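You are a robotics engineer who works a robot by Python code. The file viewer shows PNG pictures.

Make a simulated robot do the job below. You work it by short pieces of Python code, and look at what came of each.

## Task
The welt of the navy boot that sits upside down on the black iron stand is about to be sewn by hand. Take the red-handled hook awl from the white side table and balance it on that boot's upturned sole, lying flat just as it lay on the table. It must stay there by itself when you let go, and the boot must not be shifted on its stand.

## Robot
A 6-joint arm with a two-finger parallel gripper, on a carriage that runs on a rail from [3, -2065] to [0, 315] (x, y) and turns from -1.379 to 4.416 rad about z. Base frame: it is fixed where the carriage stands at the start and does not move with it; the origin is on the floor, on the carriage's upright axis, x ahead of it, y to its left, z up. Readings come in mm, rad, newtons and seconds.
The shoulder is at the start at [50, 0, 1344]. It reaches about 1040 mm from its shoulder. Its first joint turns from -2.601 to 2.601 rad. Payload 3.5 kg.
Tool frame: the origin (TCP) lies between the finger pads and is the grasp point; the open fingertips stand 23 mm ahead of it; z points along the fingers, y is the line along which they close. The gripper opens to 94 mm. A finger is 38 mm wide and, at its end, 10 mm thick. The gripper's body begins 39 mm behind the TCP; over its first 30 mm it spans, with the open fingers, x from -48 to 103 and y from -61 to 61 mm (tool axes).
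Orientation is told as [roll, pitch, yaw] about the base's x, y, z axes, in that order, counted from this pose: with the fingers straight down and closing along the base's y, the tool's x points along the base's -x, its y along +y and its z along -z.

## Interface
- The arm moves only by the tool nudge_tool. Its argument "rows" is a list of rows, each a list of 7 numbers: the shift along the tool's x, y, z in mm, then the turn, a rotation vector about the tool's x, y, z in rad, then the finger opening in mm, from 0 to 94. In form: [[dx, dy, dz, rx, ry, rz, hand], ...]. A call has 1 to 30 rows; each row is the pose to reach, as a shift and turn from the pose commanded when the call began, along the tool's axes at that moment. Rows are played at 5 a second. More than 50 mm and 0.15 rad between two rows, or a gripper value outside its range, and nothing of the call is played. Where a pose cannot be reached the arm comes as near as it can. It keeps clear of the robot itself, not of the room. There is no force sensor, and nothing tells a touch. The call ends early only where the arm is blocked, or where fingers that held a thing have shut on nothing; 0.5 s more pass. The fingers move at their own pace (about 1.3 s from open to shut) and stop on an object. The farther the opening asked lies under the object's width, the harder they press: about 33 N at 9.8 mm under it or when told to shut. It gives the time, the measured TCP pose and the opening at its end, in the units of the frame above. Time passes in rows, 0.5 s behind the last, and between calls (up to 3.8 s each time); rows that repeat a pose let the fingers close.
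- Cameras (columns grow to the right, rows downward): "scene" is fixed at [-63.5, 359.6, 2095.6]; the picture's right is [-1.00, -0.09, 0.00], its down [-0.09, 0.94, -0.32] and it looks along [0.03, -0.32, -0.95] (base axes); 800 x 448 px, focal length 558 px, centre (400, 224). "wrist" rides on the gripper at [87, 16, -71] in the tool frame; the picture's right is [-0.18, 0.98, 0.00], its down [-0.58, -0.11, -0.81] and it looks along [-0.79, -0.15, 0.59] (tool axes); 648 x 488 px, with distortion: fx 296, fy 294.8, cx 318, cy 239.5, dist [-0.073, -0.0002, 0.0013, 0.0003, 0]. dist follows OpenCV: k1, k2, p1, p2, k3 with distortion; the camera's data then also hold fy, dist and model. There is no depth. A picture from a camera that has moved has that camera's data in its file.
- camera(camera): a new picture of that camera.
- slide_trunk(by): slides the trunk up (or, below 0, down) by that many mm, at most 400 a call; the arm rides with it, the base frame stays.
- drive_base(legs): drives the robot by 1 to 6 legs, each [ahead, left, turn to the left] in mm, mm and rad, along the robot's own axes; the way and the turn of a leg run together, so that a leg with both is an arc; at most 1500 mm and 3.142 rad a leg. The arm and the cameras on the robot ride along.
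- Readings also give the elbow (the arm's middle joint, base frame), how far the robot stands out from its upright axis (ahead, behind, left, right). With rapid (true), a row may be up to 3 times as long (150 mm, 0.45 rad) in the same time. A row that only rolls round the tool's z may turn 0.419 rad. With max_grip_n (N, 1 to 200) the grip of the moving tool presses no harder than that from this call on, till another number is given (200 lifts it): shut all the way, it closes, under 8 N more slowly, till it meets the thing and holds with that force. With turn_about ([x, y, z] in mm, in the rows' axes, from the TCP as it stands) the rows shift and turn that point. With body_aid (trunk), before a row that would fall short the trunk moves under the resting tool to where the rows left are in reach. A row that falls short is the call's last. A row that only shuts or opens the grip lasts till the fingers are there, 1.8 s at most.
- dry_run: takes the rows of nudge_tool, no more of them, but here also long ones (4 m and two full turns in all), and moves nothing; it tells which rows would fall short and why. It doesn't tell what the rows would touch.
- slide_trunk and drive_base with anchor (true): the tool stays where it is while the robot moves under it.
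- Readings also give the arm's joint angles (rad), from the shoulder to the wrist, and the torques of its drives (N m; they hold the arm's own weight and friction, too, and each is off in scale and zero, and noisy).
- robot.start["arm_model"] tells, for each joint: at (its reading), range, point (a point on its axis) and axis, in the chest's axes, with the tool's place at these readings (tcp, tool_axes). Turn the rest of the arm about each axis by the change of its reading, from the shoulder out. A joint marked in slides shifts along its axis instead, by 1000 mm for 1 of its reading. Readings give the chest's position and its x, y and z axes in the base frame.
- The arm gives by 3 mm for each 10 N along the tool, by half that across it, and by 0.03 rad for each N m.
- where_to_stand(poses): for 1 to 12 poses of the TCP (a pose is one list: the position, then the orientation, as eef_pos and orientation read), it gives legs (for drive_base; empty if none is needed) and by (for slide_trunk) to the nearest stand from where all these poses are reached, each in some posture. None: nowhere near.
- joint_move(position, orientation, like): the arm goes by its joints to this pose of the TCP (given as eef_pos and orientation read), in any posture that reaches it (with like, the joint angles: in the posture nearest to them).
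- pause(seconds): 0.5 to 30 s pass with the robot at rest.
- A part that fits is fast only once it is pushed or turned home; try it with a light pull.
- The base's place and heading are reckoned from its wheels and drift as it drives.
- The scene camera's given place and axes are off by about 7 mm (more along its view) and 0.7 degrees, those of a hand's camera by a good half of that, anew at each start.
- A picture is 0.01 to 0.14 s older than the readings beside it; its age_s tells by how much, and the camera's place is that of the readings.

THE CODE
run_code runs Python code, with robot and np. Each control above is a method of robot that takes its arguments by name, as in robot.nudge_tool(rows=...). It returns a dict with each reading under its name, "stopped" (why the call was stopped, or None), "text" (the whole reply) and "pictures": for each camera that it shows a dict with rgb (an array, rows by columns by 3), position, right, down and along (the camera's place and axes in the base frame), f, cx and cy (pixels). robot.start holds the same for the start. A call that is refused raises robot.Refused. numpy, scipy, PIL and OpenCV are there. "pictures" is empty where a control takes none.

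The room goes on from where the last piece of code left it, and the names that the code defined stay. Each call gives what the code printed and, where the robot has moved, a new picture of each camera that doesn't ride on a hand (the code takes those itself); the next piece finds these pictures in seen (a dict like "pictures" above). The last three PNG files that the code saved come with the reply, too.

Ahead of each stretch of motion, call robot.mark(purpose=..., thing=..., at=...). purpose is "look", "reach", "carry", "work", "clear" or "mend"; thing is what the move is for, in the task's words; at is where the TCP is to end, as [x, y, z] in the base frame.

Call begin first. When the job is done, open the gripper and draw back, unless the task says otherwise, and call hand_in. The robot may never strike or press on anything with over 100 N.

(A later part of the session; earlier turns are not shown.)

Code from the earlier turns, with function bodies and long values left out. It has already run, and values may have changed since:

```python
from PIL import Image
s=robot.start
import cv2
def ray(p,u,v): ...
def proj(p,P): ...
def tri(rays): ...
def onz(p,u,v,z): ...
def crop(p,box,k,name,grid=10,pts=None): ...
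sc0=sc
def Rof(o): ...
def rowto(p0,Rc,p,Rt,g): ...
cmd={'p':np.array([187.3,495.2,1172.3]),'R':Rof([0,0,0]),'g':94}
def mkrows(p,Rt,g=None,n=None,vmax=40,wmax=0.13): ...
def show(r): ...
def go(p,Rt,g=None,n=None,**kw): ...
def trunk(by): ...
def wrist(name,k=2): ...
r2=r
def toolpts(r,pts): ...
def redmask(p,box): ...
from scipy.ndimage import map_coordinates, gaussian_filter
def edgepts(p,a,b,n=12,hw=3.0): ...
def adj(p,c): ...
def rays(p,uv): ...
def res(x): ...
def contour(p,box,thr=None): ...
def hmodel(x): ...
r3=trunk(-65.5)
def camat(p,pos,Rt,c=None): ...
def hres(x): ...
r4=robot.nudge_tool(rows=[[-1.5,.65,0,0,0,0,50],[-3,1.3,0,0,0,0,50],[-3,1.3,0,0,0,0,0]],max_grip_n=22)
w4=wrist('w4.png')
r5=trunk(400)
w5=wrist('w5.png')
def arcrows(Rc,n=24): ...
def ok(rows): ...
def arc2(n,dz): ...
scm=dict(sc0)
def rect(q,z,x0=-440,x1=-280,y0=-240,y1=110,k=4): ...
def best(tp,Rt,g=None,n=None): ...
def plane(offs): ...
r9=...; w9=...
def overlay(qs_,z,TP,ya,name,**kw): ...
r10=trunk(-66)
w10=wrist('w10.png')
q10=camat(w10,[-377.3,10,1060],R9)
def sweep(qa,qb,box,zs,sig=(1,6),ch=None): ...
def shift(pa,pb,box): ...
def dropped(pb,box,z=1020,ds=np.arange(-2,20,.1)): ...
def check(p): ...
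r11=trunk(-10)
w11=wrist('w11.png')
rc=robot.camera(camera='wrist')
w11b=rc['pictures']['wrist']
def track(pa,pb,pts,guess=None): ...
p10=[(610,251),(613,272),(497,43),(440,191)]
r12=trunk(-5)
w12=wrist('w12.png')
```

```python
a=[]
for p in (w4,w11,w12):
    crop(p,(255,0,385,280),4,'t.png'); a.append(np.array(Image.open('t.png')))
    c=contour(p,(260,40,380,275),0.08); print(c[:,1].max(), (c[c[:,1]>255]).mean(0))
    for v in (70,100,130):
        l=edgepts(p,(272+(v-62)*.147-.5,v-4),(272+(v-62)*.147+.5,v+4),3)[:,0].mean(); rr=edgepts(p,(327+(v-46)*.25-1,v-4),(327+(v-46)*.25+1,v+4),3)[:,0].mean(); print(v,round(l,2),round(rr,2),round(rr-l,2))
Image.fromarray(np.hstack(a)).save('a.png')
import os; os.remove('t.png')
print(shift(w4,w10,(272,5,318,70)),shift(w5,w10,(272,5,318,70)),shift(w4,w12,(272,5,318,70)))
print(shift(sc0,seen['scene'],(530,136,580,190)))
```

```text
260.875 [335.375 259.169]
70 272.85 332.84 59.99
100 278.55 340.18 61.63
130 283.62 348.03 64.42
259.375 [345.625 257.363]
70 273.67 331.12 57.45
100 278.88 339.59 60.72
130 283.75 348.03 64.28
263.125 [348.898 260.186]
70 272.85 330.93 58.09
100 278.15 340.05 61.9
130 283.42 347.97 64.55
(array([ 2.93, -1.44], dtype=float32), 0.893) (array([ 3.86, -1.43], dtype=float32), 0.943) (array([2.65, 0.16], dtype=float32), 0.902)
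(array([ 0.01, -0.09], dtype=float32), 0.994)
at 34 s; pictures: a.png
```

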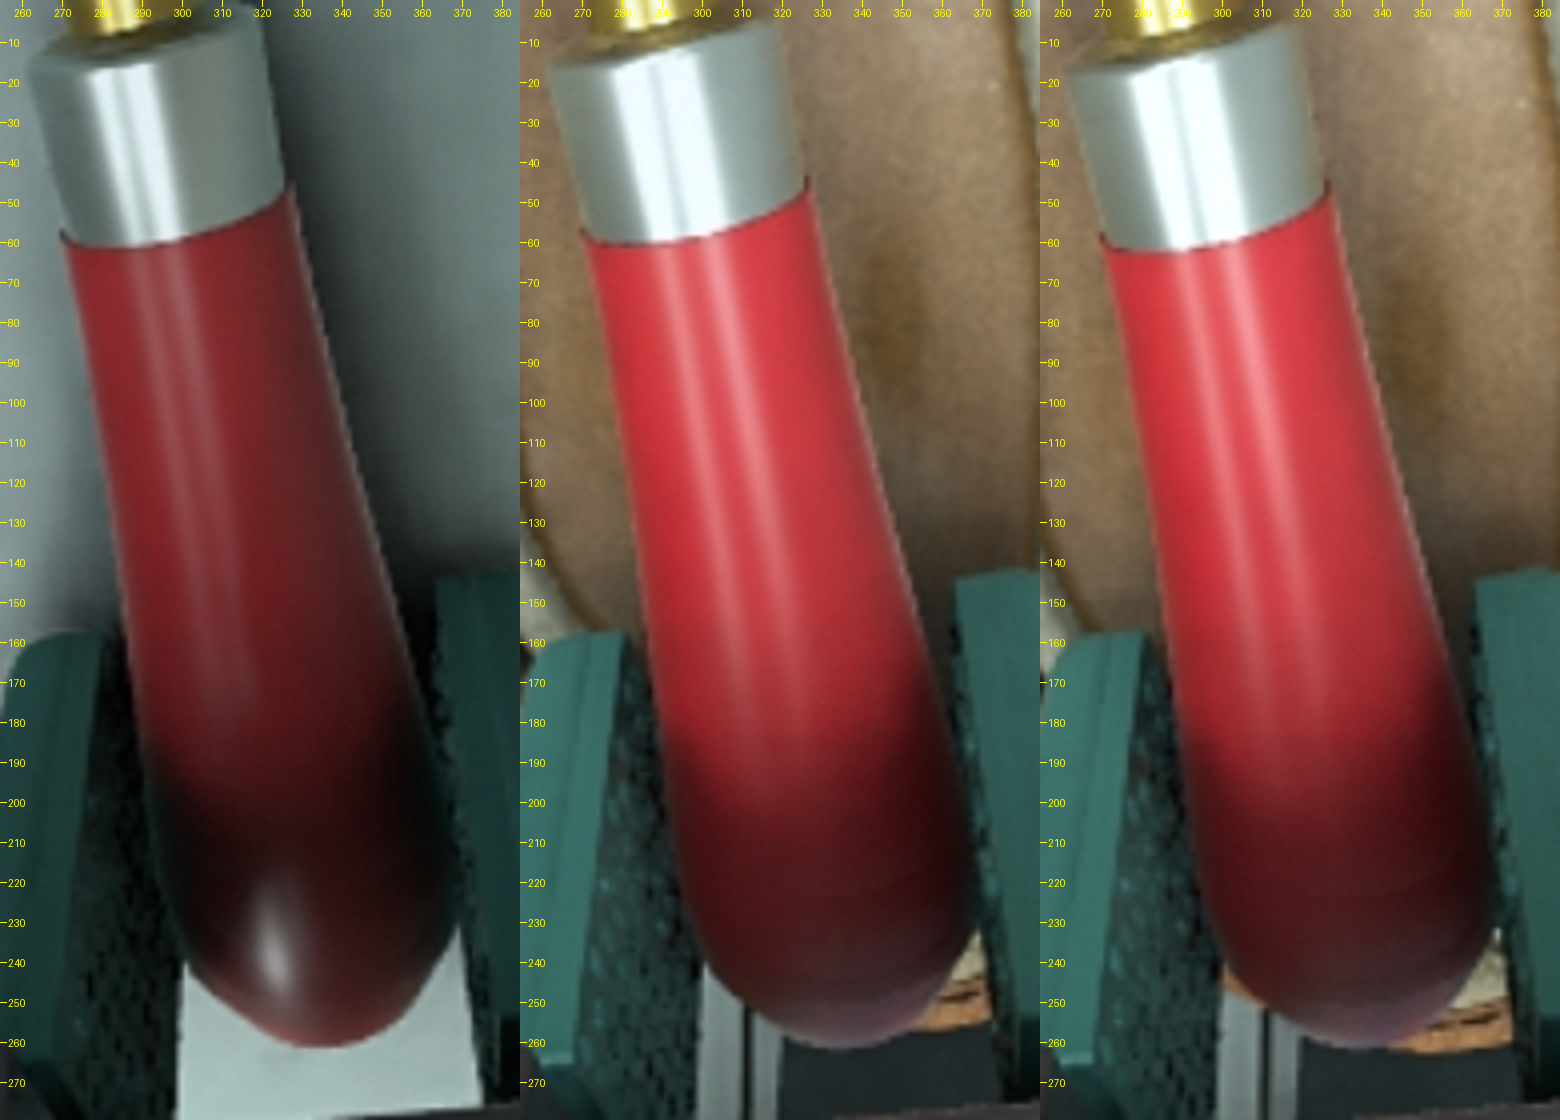

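```python
r13=trunk(-1.3); print(r13['chest position'])
w13=wrist('w13.png'); check(w13)
```

```text
{'stopped': None, 'time': 34.5, 'eef_pos': [-376.3, 9.5, 1045.2], 'orientation': [0.003, -0.001, 1.801], 'finger_gap': 31.5, 'joint angles': [1.375, 0.0, 0.026, 0.026, -0.003, -1.569, 1.859], 'joint torques': [-0.27, 0.01, -0.52, -0.49, 0.15, -0.09, 0.03], 'robot x, y, heading': [-3.3, 281.3, -1.247], 'trunk travel left (down, up)': [-741.0, 229.0]}
[-0.2, 281.9, 1218.1]
sole came nearer by (14.7, 0.942) (13.5, 0.987)
chest (array([ 0.09, -0.34], dtype=float32), 0.998) ferrule (array([-0.36,  2.83], dtype=float32), 0.99) butt (array([-0.28,  0.83], dtype=float32), 0.832) body (array([-0.  ,  0.03], dtype=float32), 0.999)
at 35 s; pictures: scene, w13.png
```

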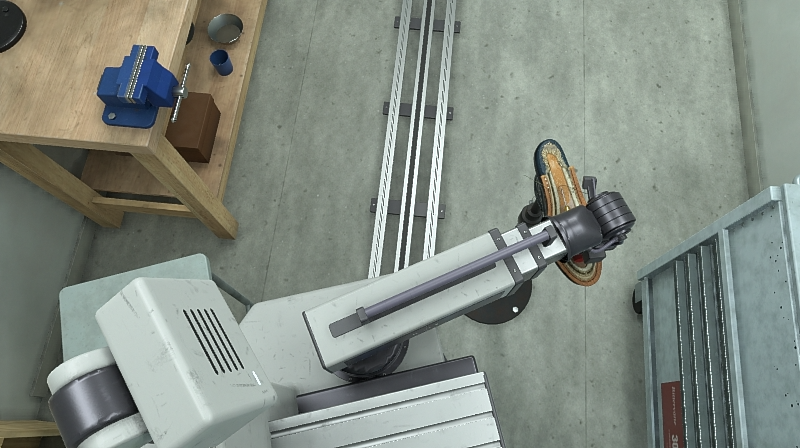

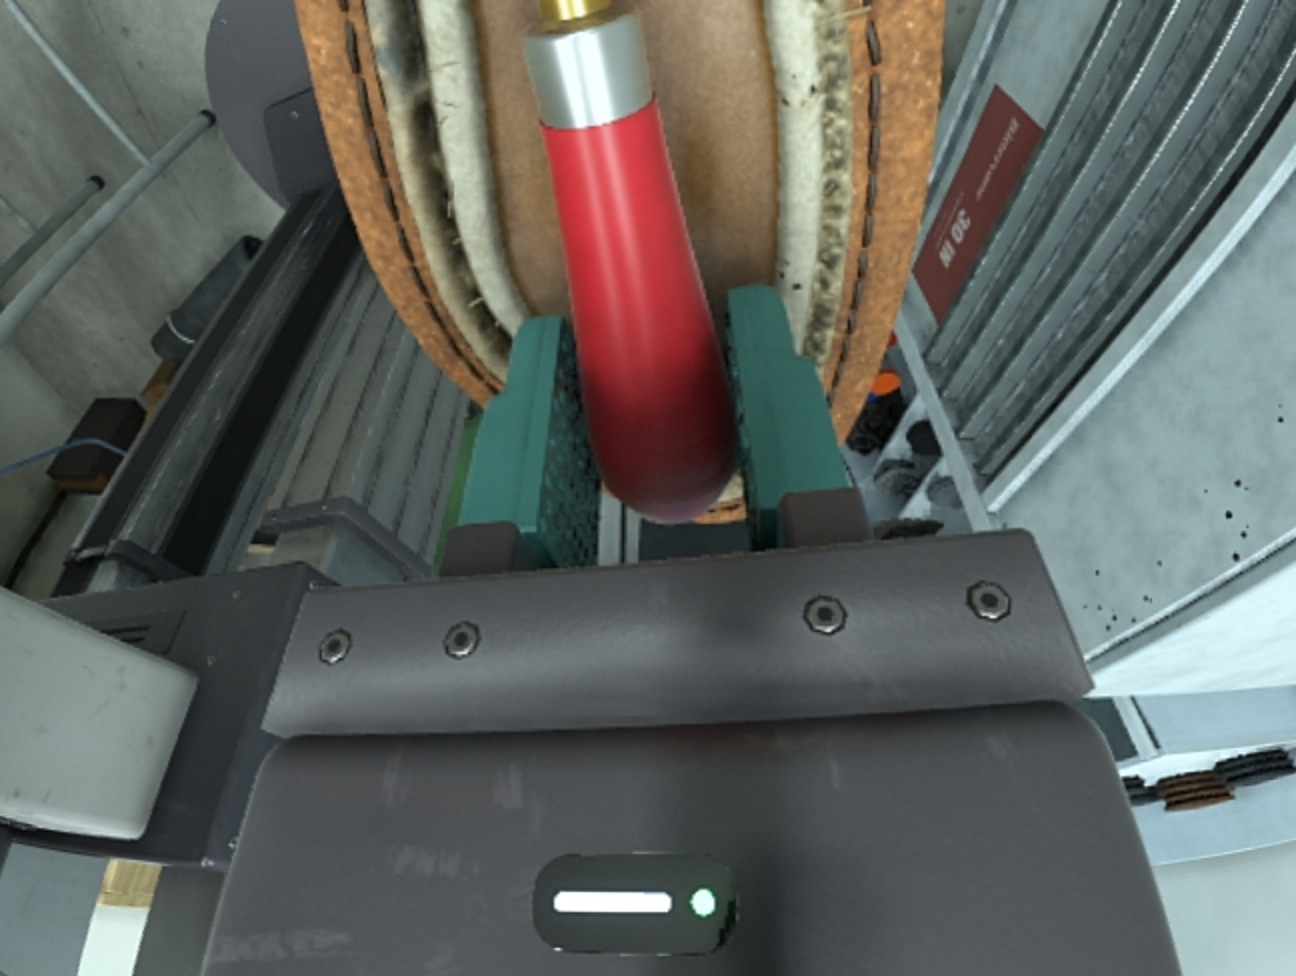

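```python
sc13=seen['scene']
for nm,box in (('heel',(530,136,580,190)),('toe',(565,268,606,290)),('ref',(640,250,700,330))):
    print(nm,shift(scm,sc13,box))
pts=[(398,142),(391,48),(375,26),(436,60),(433,110),(176,25),(190,85),(237,150),(225,120),(360,255),(420,200)]
t=track(w12,w13,pts); print(np.c_[pts,t-pts])
a=[]
for p in (w11,w12,w13):
    crop(p,(290,215,400,285),5,'t.png'); a.append(np.array(Image.open('t.png')))
Image.fromarray(np.hstack(a)).save('a.png'); os.remove('t.png')
```

```text
heel (array([ 0.39, -0.63], dtype=float32), 0.965)
toe (array([-0.23, -0.03], dtype=float32), 0.88)
ref (array([-0.01, -0.02], dtype=float32), 0.998)
[[398.    142.      0.39    1.103]
 [391.     48.      1.167   1.385]
 [375.     26.      0.76    0.655]
 [436.     60.      1.333   1.537]
 [433.    110.      1.049   1.452]
 [176.     25.     -1.24   -0.024]
 [190.     85.     -0.627   0.477]
 [237.    150.     -0.146   0.097]
 [225.    120.     -0.368   0.294]
 [360.    255.      0.907  -1.122]
 [420.    200.      0.197   0.578]]
at 35 s; pictures: a.png
```

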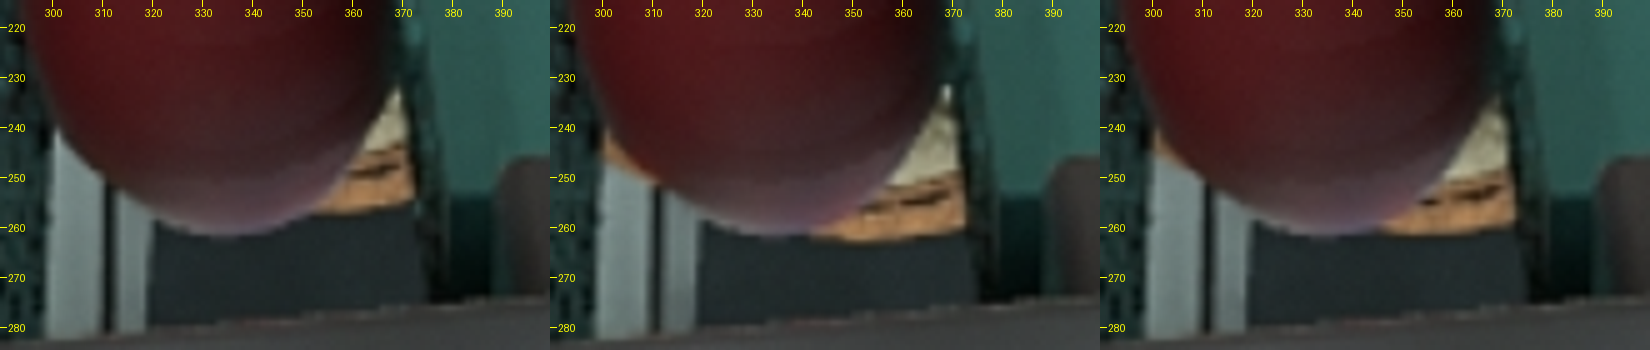

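```python
robot.mark(purpose='mend',thing='red-handled hook awl',at=[-377,10,1046])
r14=trunk(1.7); print(r14['chest position'])
w14=wrist('w14.png'); check(w14)
sc14=robot.camera(camera='scene')['pictures']['scene']
print('heel',shift(scm,sc14,(530,136,580,190)))
t=track(w12,w14,pts); print(np.c_[pts,t-pts])
```

```text
{'stopped': None, 'time': 35.1, 'eef_pos': [-377.9, 9.8, 1045.5], 'orientation': [0.001, -0.001, 1.801], 'finger_gap': 31.5, 'joint angles': [1.377, 0.0, 0.026, 0.026, -0.002, -1.569, 1.857], 'joint torques': [0.3, 0.01, -0.02, 0.03, 0.04, 0.12, -0.03], 'robot x, y, heading': [-3.3, 281.3, -1.247], 'trunk travel left (down, up)': [-743.0, 227.0]}
[-0.7, 280.2, 1218.1]
sole came nearer by (13.5, 0.921) (12.4, 0.989)
chest (array([-0.02, -0.3 ], dtype=float32), 0.998) ferrule (array([-0.4 ,  2.85], dtype=float32), 0.99) butt (array([-0.29,  1.05], dtype=float32), 0.79) body (array([-0.  ,  0.05], dtype=float32), 0.999)
heel (array([ 0.15, -0.04], dtype=float32), 0.993)
[[398.    142.      0.341  -0.593]
 [391.     48.      1.509  -0.178]
 [375.     26.     -2.955 -17.088]
 [436.     60.      0.295   0.084]
 [433.    110.      0.241  -0.213]
 [176.     25.      0.361  -2.35 ]
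 [190.     85.      0.21   -1.132]
 [237.    150.      0.215  -0.754]
 [225.    120.      0.196  -0.906]
 [360.    255.      0.49   -0.355]
 [420.    200.      0.554  -0.205]]
at 35 s; pictures: scene, w14.png
```

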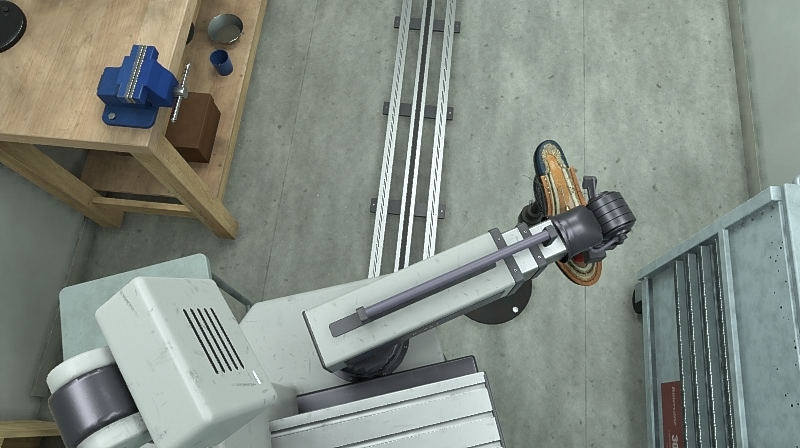

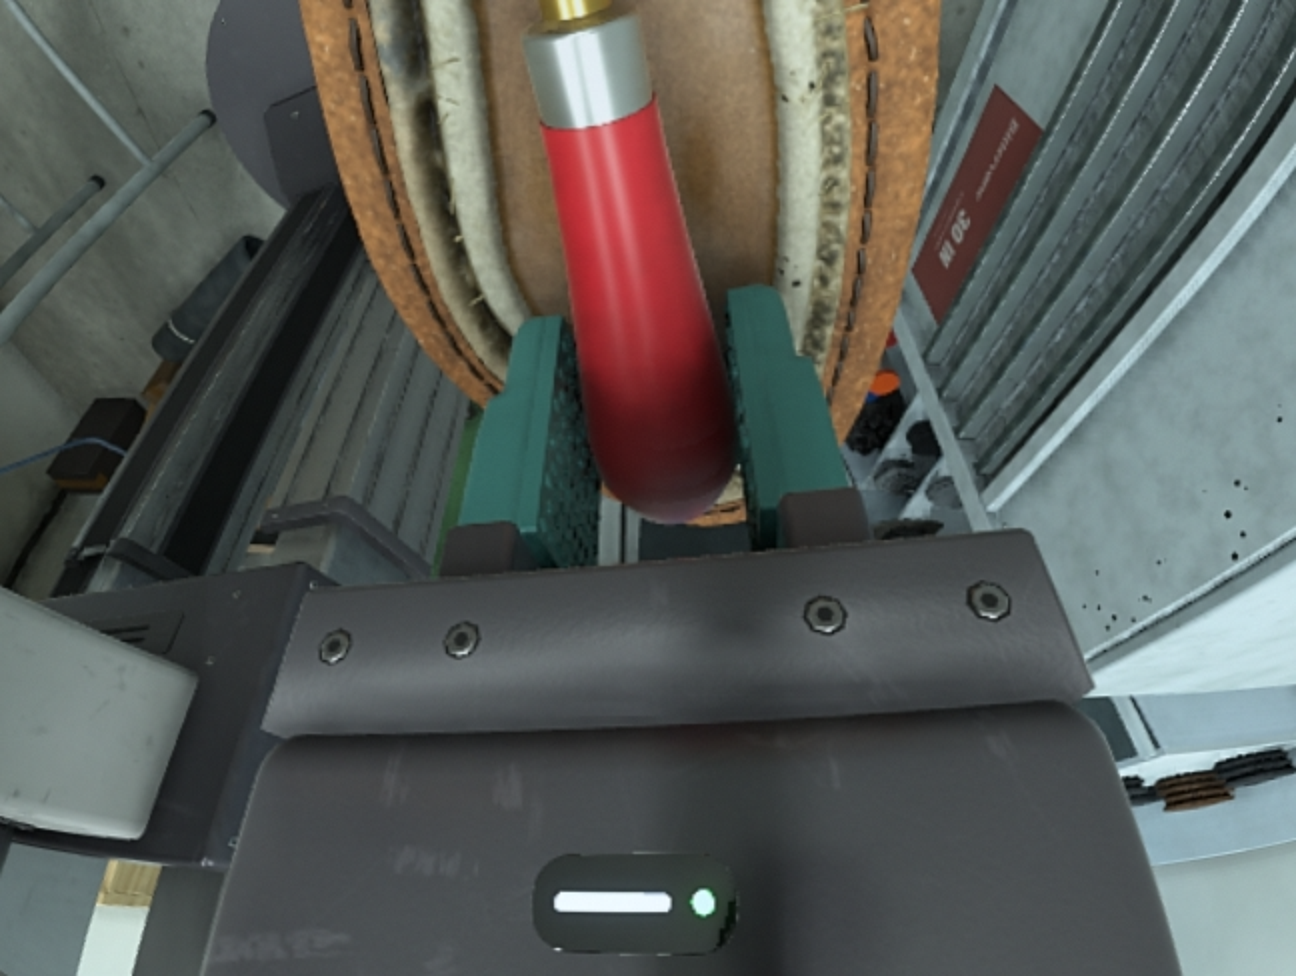

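```python
rows=[[0,0,0,0,0,0,36],[0,0,0,0,0,0,50]]
print(ok(rows))
robot.mark(purpose='clear',thing='red-handled hook awl',at=[-377,10,1046])
r15=robot.nudge_tool(rows=rows); show(r15); cmd['g']=50
w15=wrist('w15.png'); check(w15)
sc15=robot.camera(camera='scene')['pictures']['scene']
print('heel',shift(scm,sc15,(530,136,580,190)))
```

```text
True
{'stopped': None, 'time': 36.3, 'eef_pos': [-377.9, 9.9, 1045.6], 'orientation': [0.001, 0.001, 1.801], 'finger_gap': 50.0, 'joint angles': [1.377, 0.0, 0.026, 0.026, -0.002, -1.569, 1.857], 'joint torques': [-0.06, 0.02, 0.13, -0.2, 0.03, 0.03, 0.0], 'robot x, y, heading': [-3.3, 281.3, -1.247], 'trunk travel left (down, up)': [-743.0, 227.0]}
sole came nearer by (13.2, 0.924) (12.2, 0.987)
chest (array([-0.12, -0.09], dtype=float32), 0.999) ferrule (array([-0.3 , -0.57], dtype=float32), 0.993) butt (array([-0.27,  0.52], dtype=float32), 0.742) body (array([-0.03,  0.01], dtype=float32), 0.999)
heel (array([ 0.15, -0.05], dtype=float32), 0.993)
at 36 s; pictures: scene, w15.png
```

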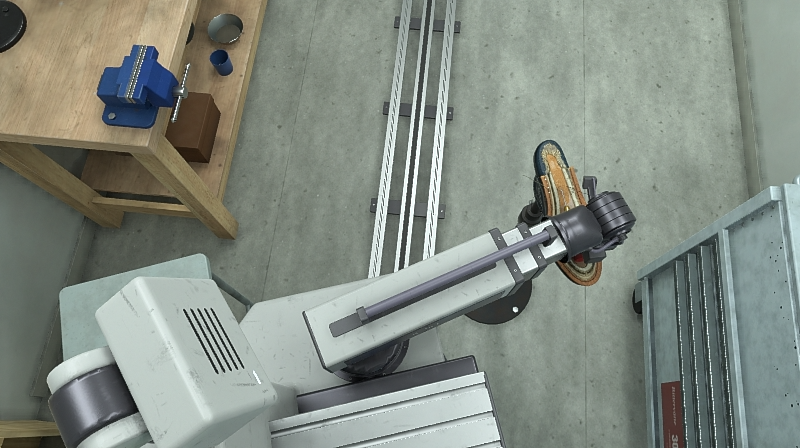

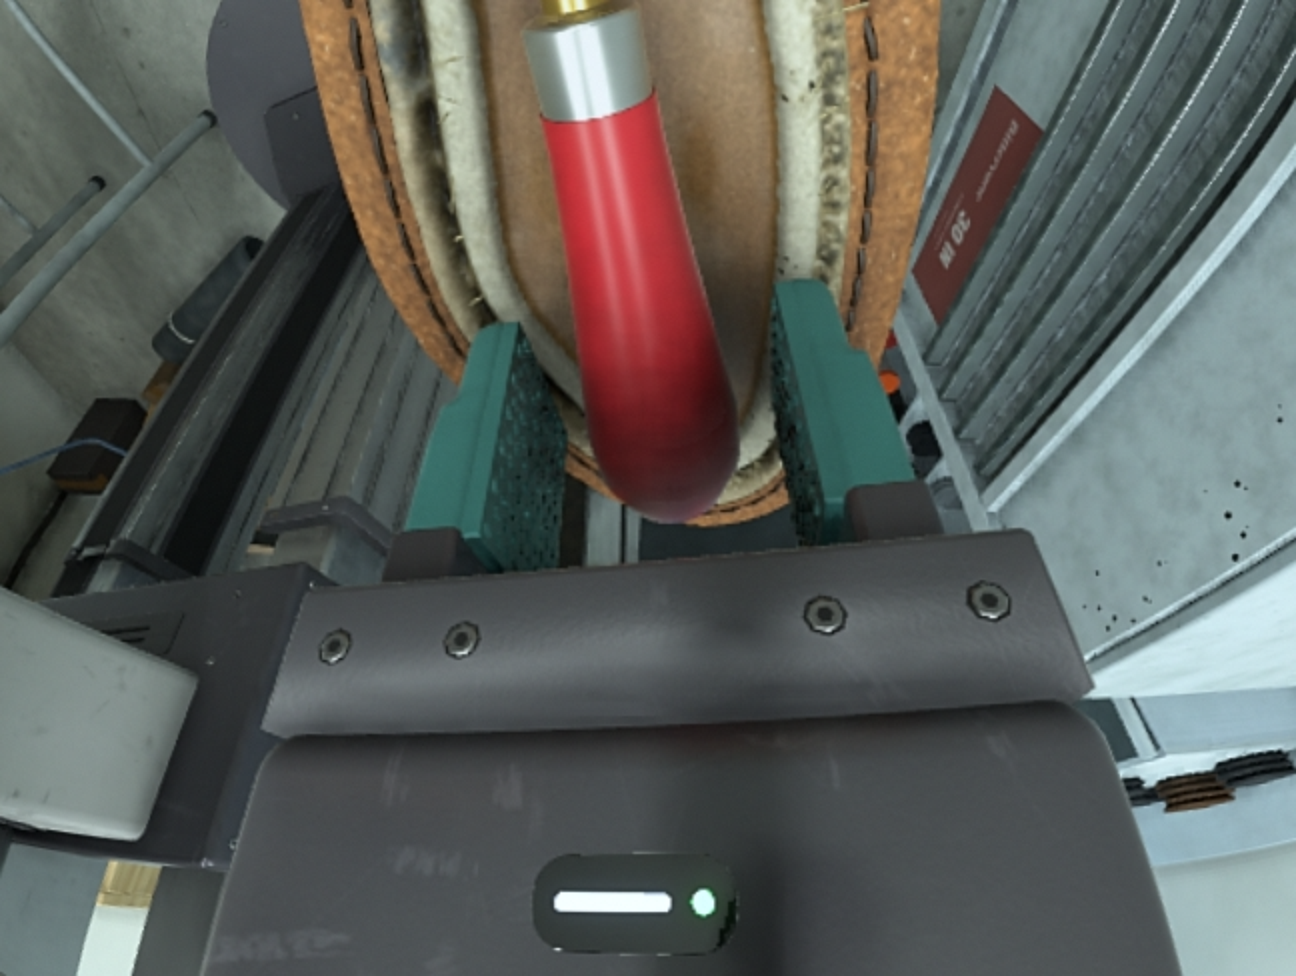

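```python
robot.mark(purpose='clear',thing='red-handled hook awl',at=[-377,10,1176])
r16=trunk(130)
w16=wrist('w16.png')
cmd.update(p=np.array([-377.6,10,1176.]),R=Rof([0,0,1.801]))
tp=np.array([-240,-145,1176.])
rows,_=mkrows(tp,cmd['R'],94,8)
print([(float(dz),ok([rw[:2]+[float(dz)]+rw[3:] for rw in rows])) for dz in np.arange(-3,3.1,.5)])
```

```text
{'stopped': None, 'time': 38.3, 'eef_pos': [-377.4, 10.6, 1176.1], 'orientation': [0.001, 0.001, 1.801], 'finger_gap': 50.0, 'joint angles': [1.377, 0.0, 0.026, 0.026, 0.0, -1.569, 1.857], 'joint torques': [-0.01, 0.01, -0.03, 0.03, 0.03, 0.02, 0.0], 'robot x, y, heading': [-3.3, 281.3, -1.247], 'trunk travel left (down, up)': [-873.0, 97.0]}
[(-3.0, False), (-2.5, False), (-2.0, False), (-1.5, True), (-1.0, True), (-0.5, True), (0.0, True), (0.5, True), (1.0, True), (1.5, False), (2.0, False), (2.5, False), (3.0, False)]
at 38 s; pictures: scene, w16.png
```

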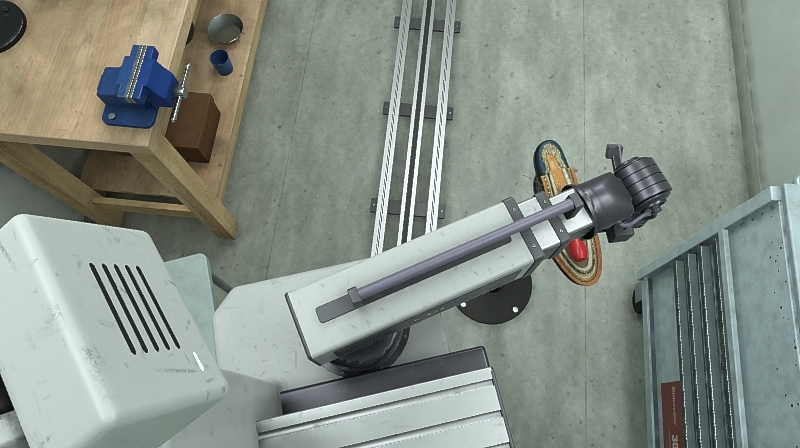

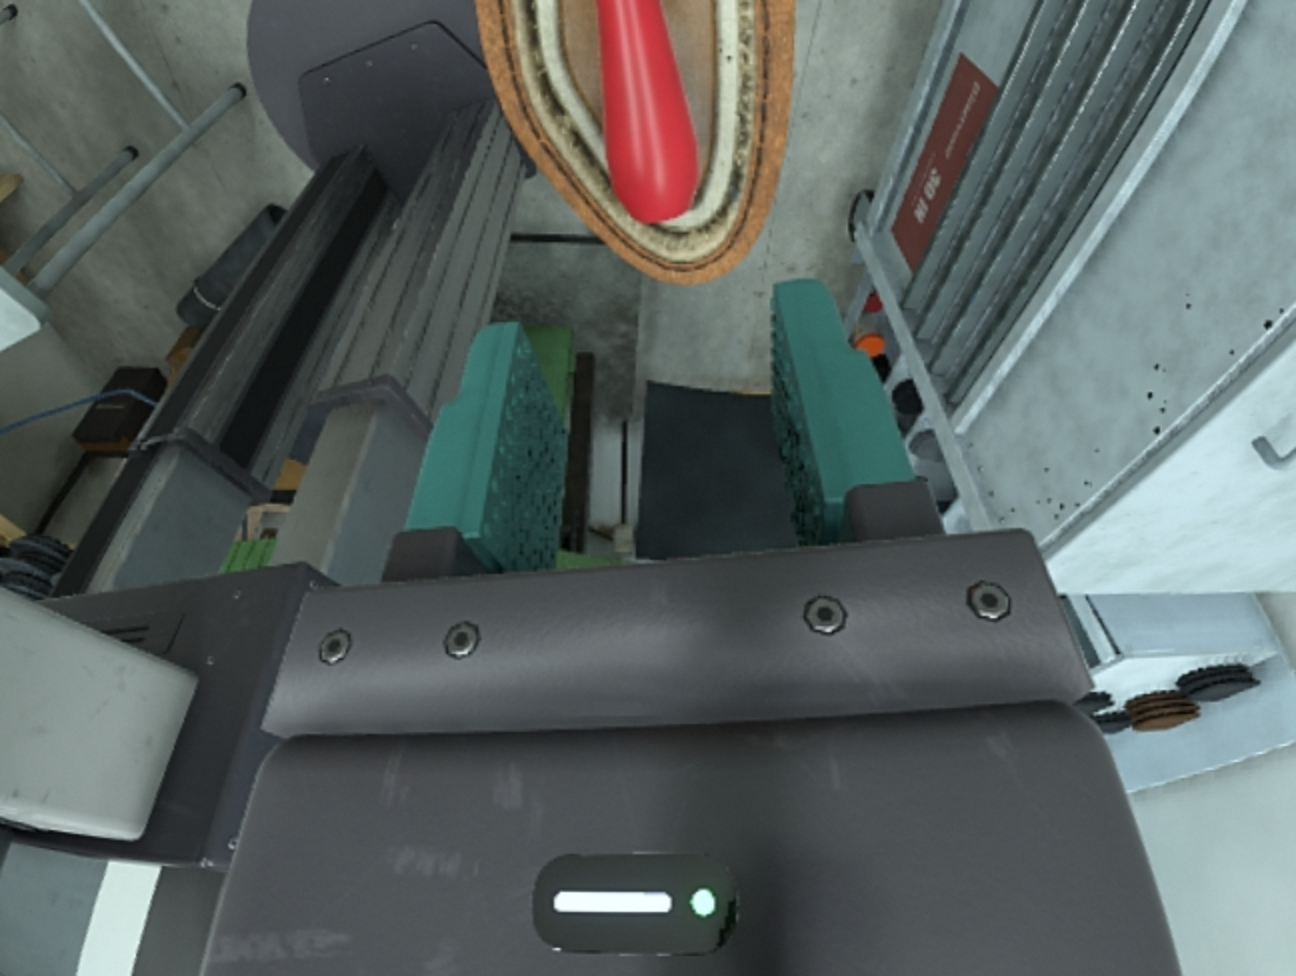

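```python
sc16=seen['scene']
tp=np.array([-205,-160,1176.])
rows,_=mkrows(tp,cmd['R'],94,9)
good=[float(dz) for dz in np.arange(-2,2.1,.5) if ok([rw[:2]+[float(dz)]+rw[3:] for rw in rows])]; print(good)
rows=[rw[:2]+[float(np.mean(good))]+rw[3:] for rw in rows]
robot.mark(purpose='clear',thing='red-handled hook awl',at=[-205,-160,1176])
r17=robot.nudge_tool(rows=rows); show(r17)
w17=wrist('w17.png')
sc17=robot.camera(camera='scene')['pictures']['scene']
for nm,box in (('heel',(530,136,580,185)),('toe',(565,268,606,290)),('side',(588,200,606,270))): print(nm,shift(scm,sc17,box))
print('awl since lift',shift(sc16,sc17,(570,247,590,266)))
a=[]
for p in (scm,sc17):
    crop(p,(520,135,610,290),7,'t.png'); a.append(np.array(Image.open('t.png')))
Image.fromarray(np.hstack(a)).save('a.png'); os.remove('t.png')
```

```text
[-1.5, -1.0, -0.5, 0.0, 0.5, 1.0]
{'stopped': None, 'time': 40.8, 'eef_pos': [-204.0, -160.8, 1175.2], 'orientation': [-0.002, 0.004, 1.801], 'finger_gap': 94.0, 'joint angles': [0.834, 0.0, 0.026, 0.026, 0.003, -1.571, 2.402], 'joint torques': [0.48, 0.02, -0.21, -0.18, 0.1, 0.07, -0.03], 'robot x, y, heading': [-3.3, 281.3, -1.247], 'trunk travel left (down, up)': [-873.0, 97.0]}
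heel (array([0.28, 0.32], dtype=float32), 0.946)
toe (array([-0.15,  0.05], dtype=float32), 0.986)
side (array([-0.15,  0.11], dtype=float32), 0.925)
awl since lift (array([0.07, 0.17], dtype=float32), 0.974)
at 41 s; pictures: scene, w17.png, a.png
```

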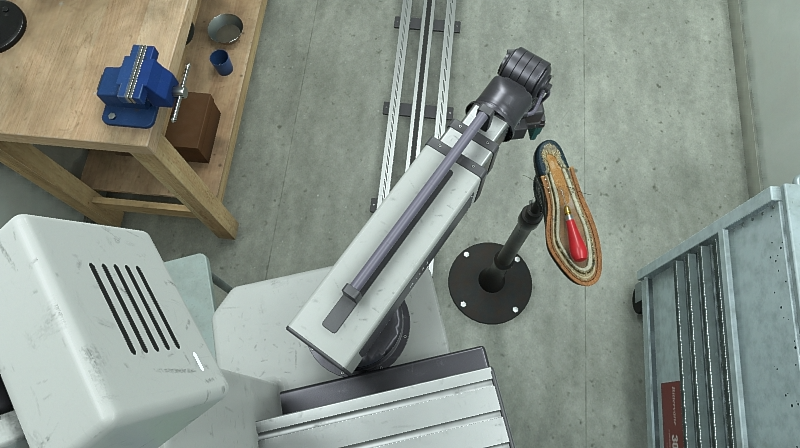

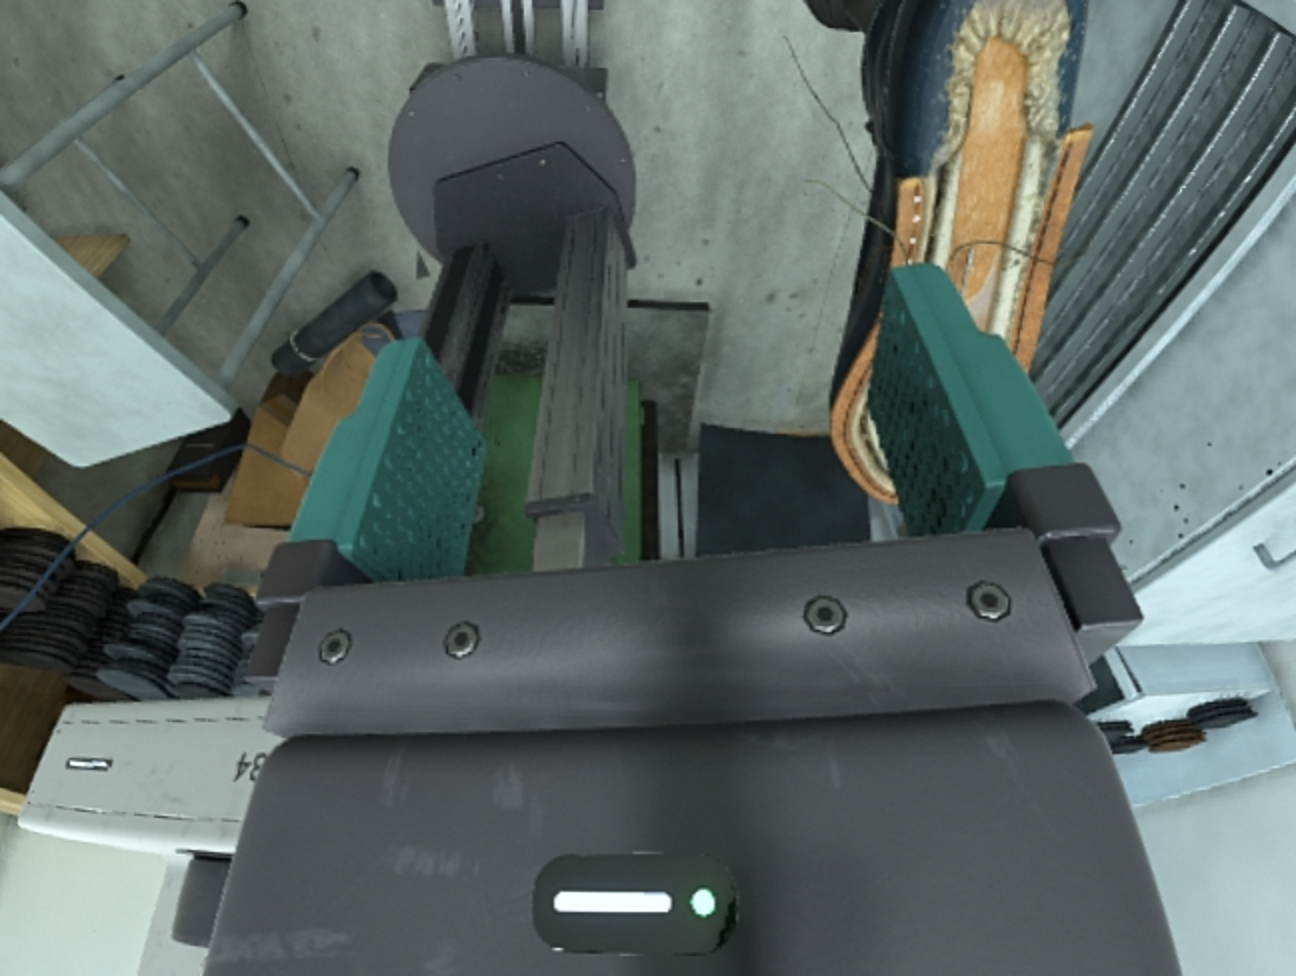

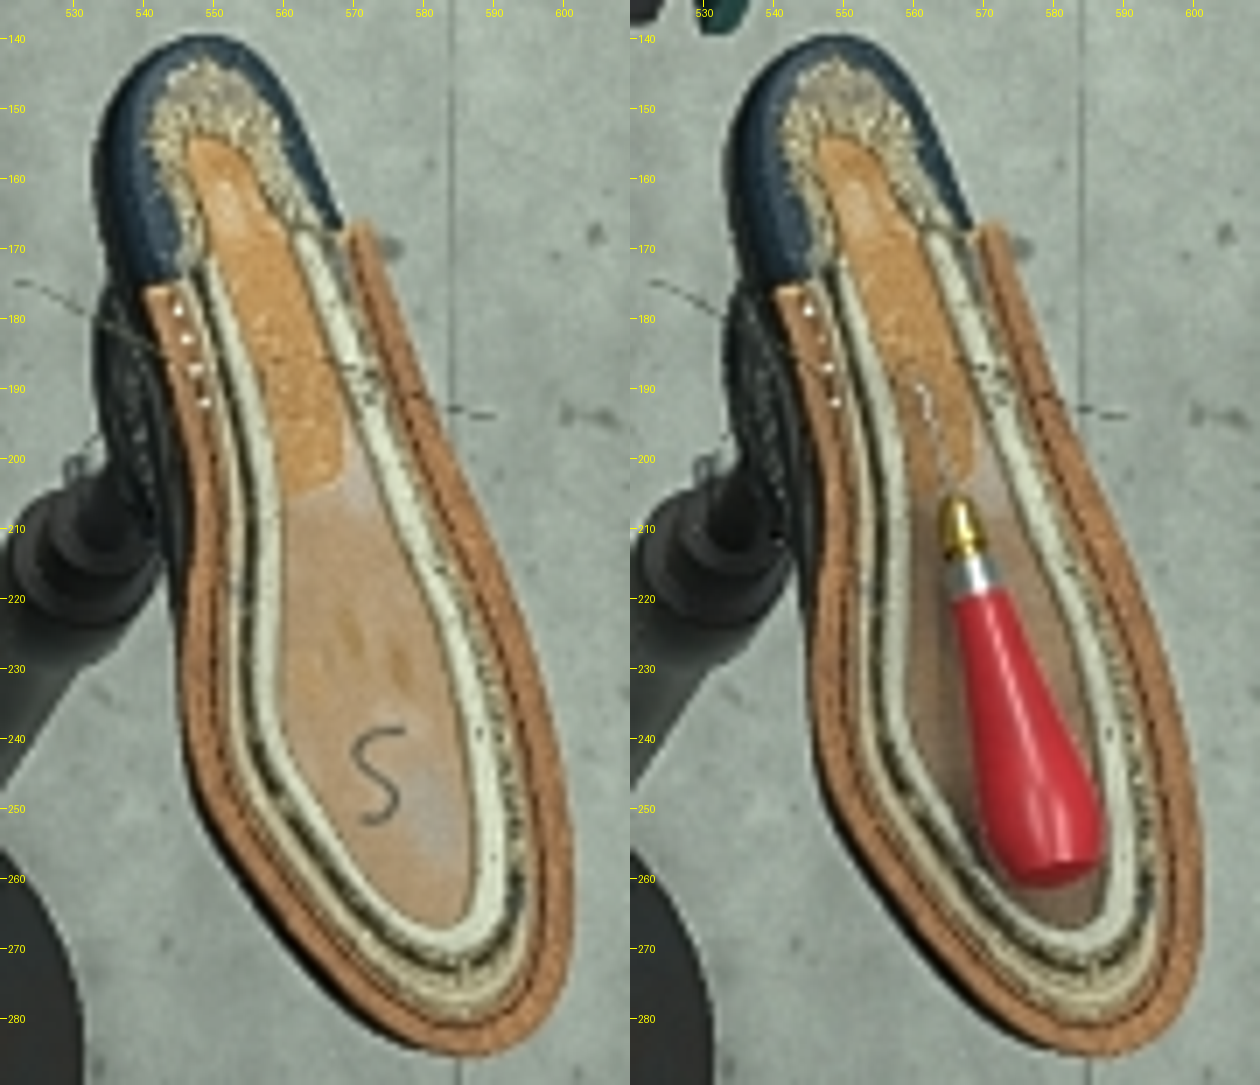

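Request:
hand_in()

```text
Handed in.
```

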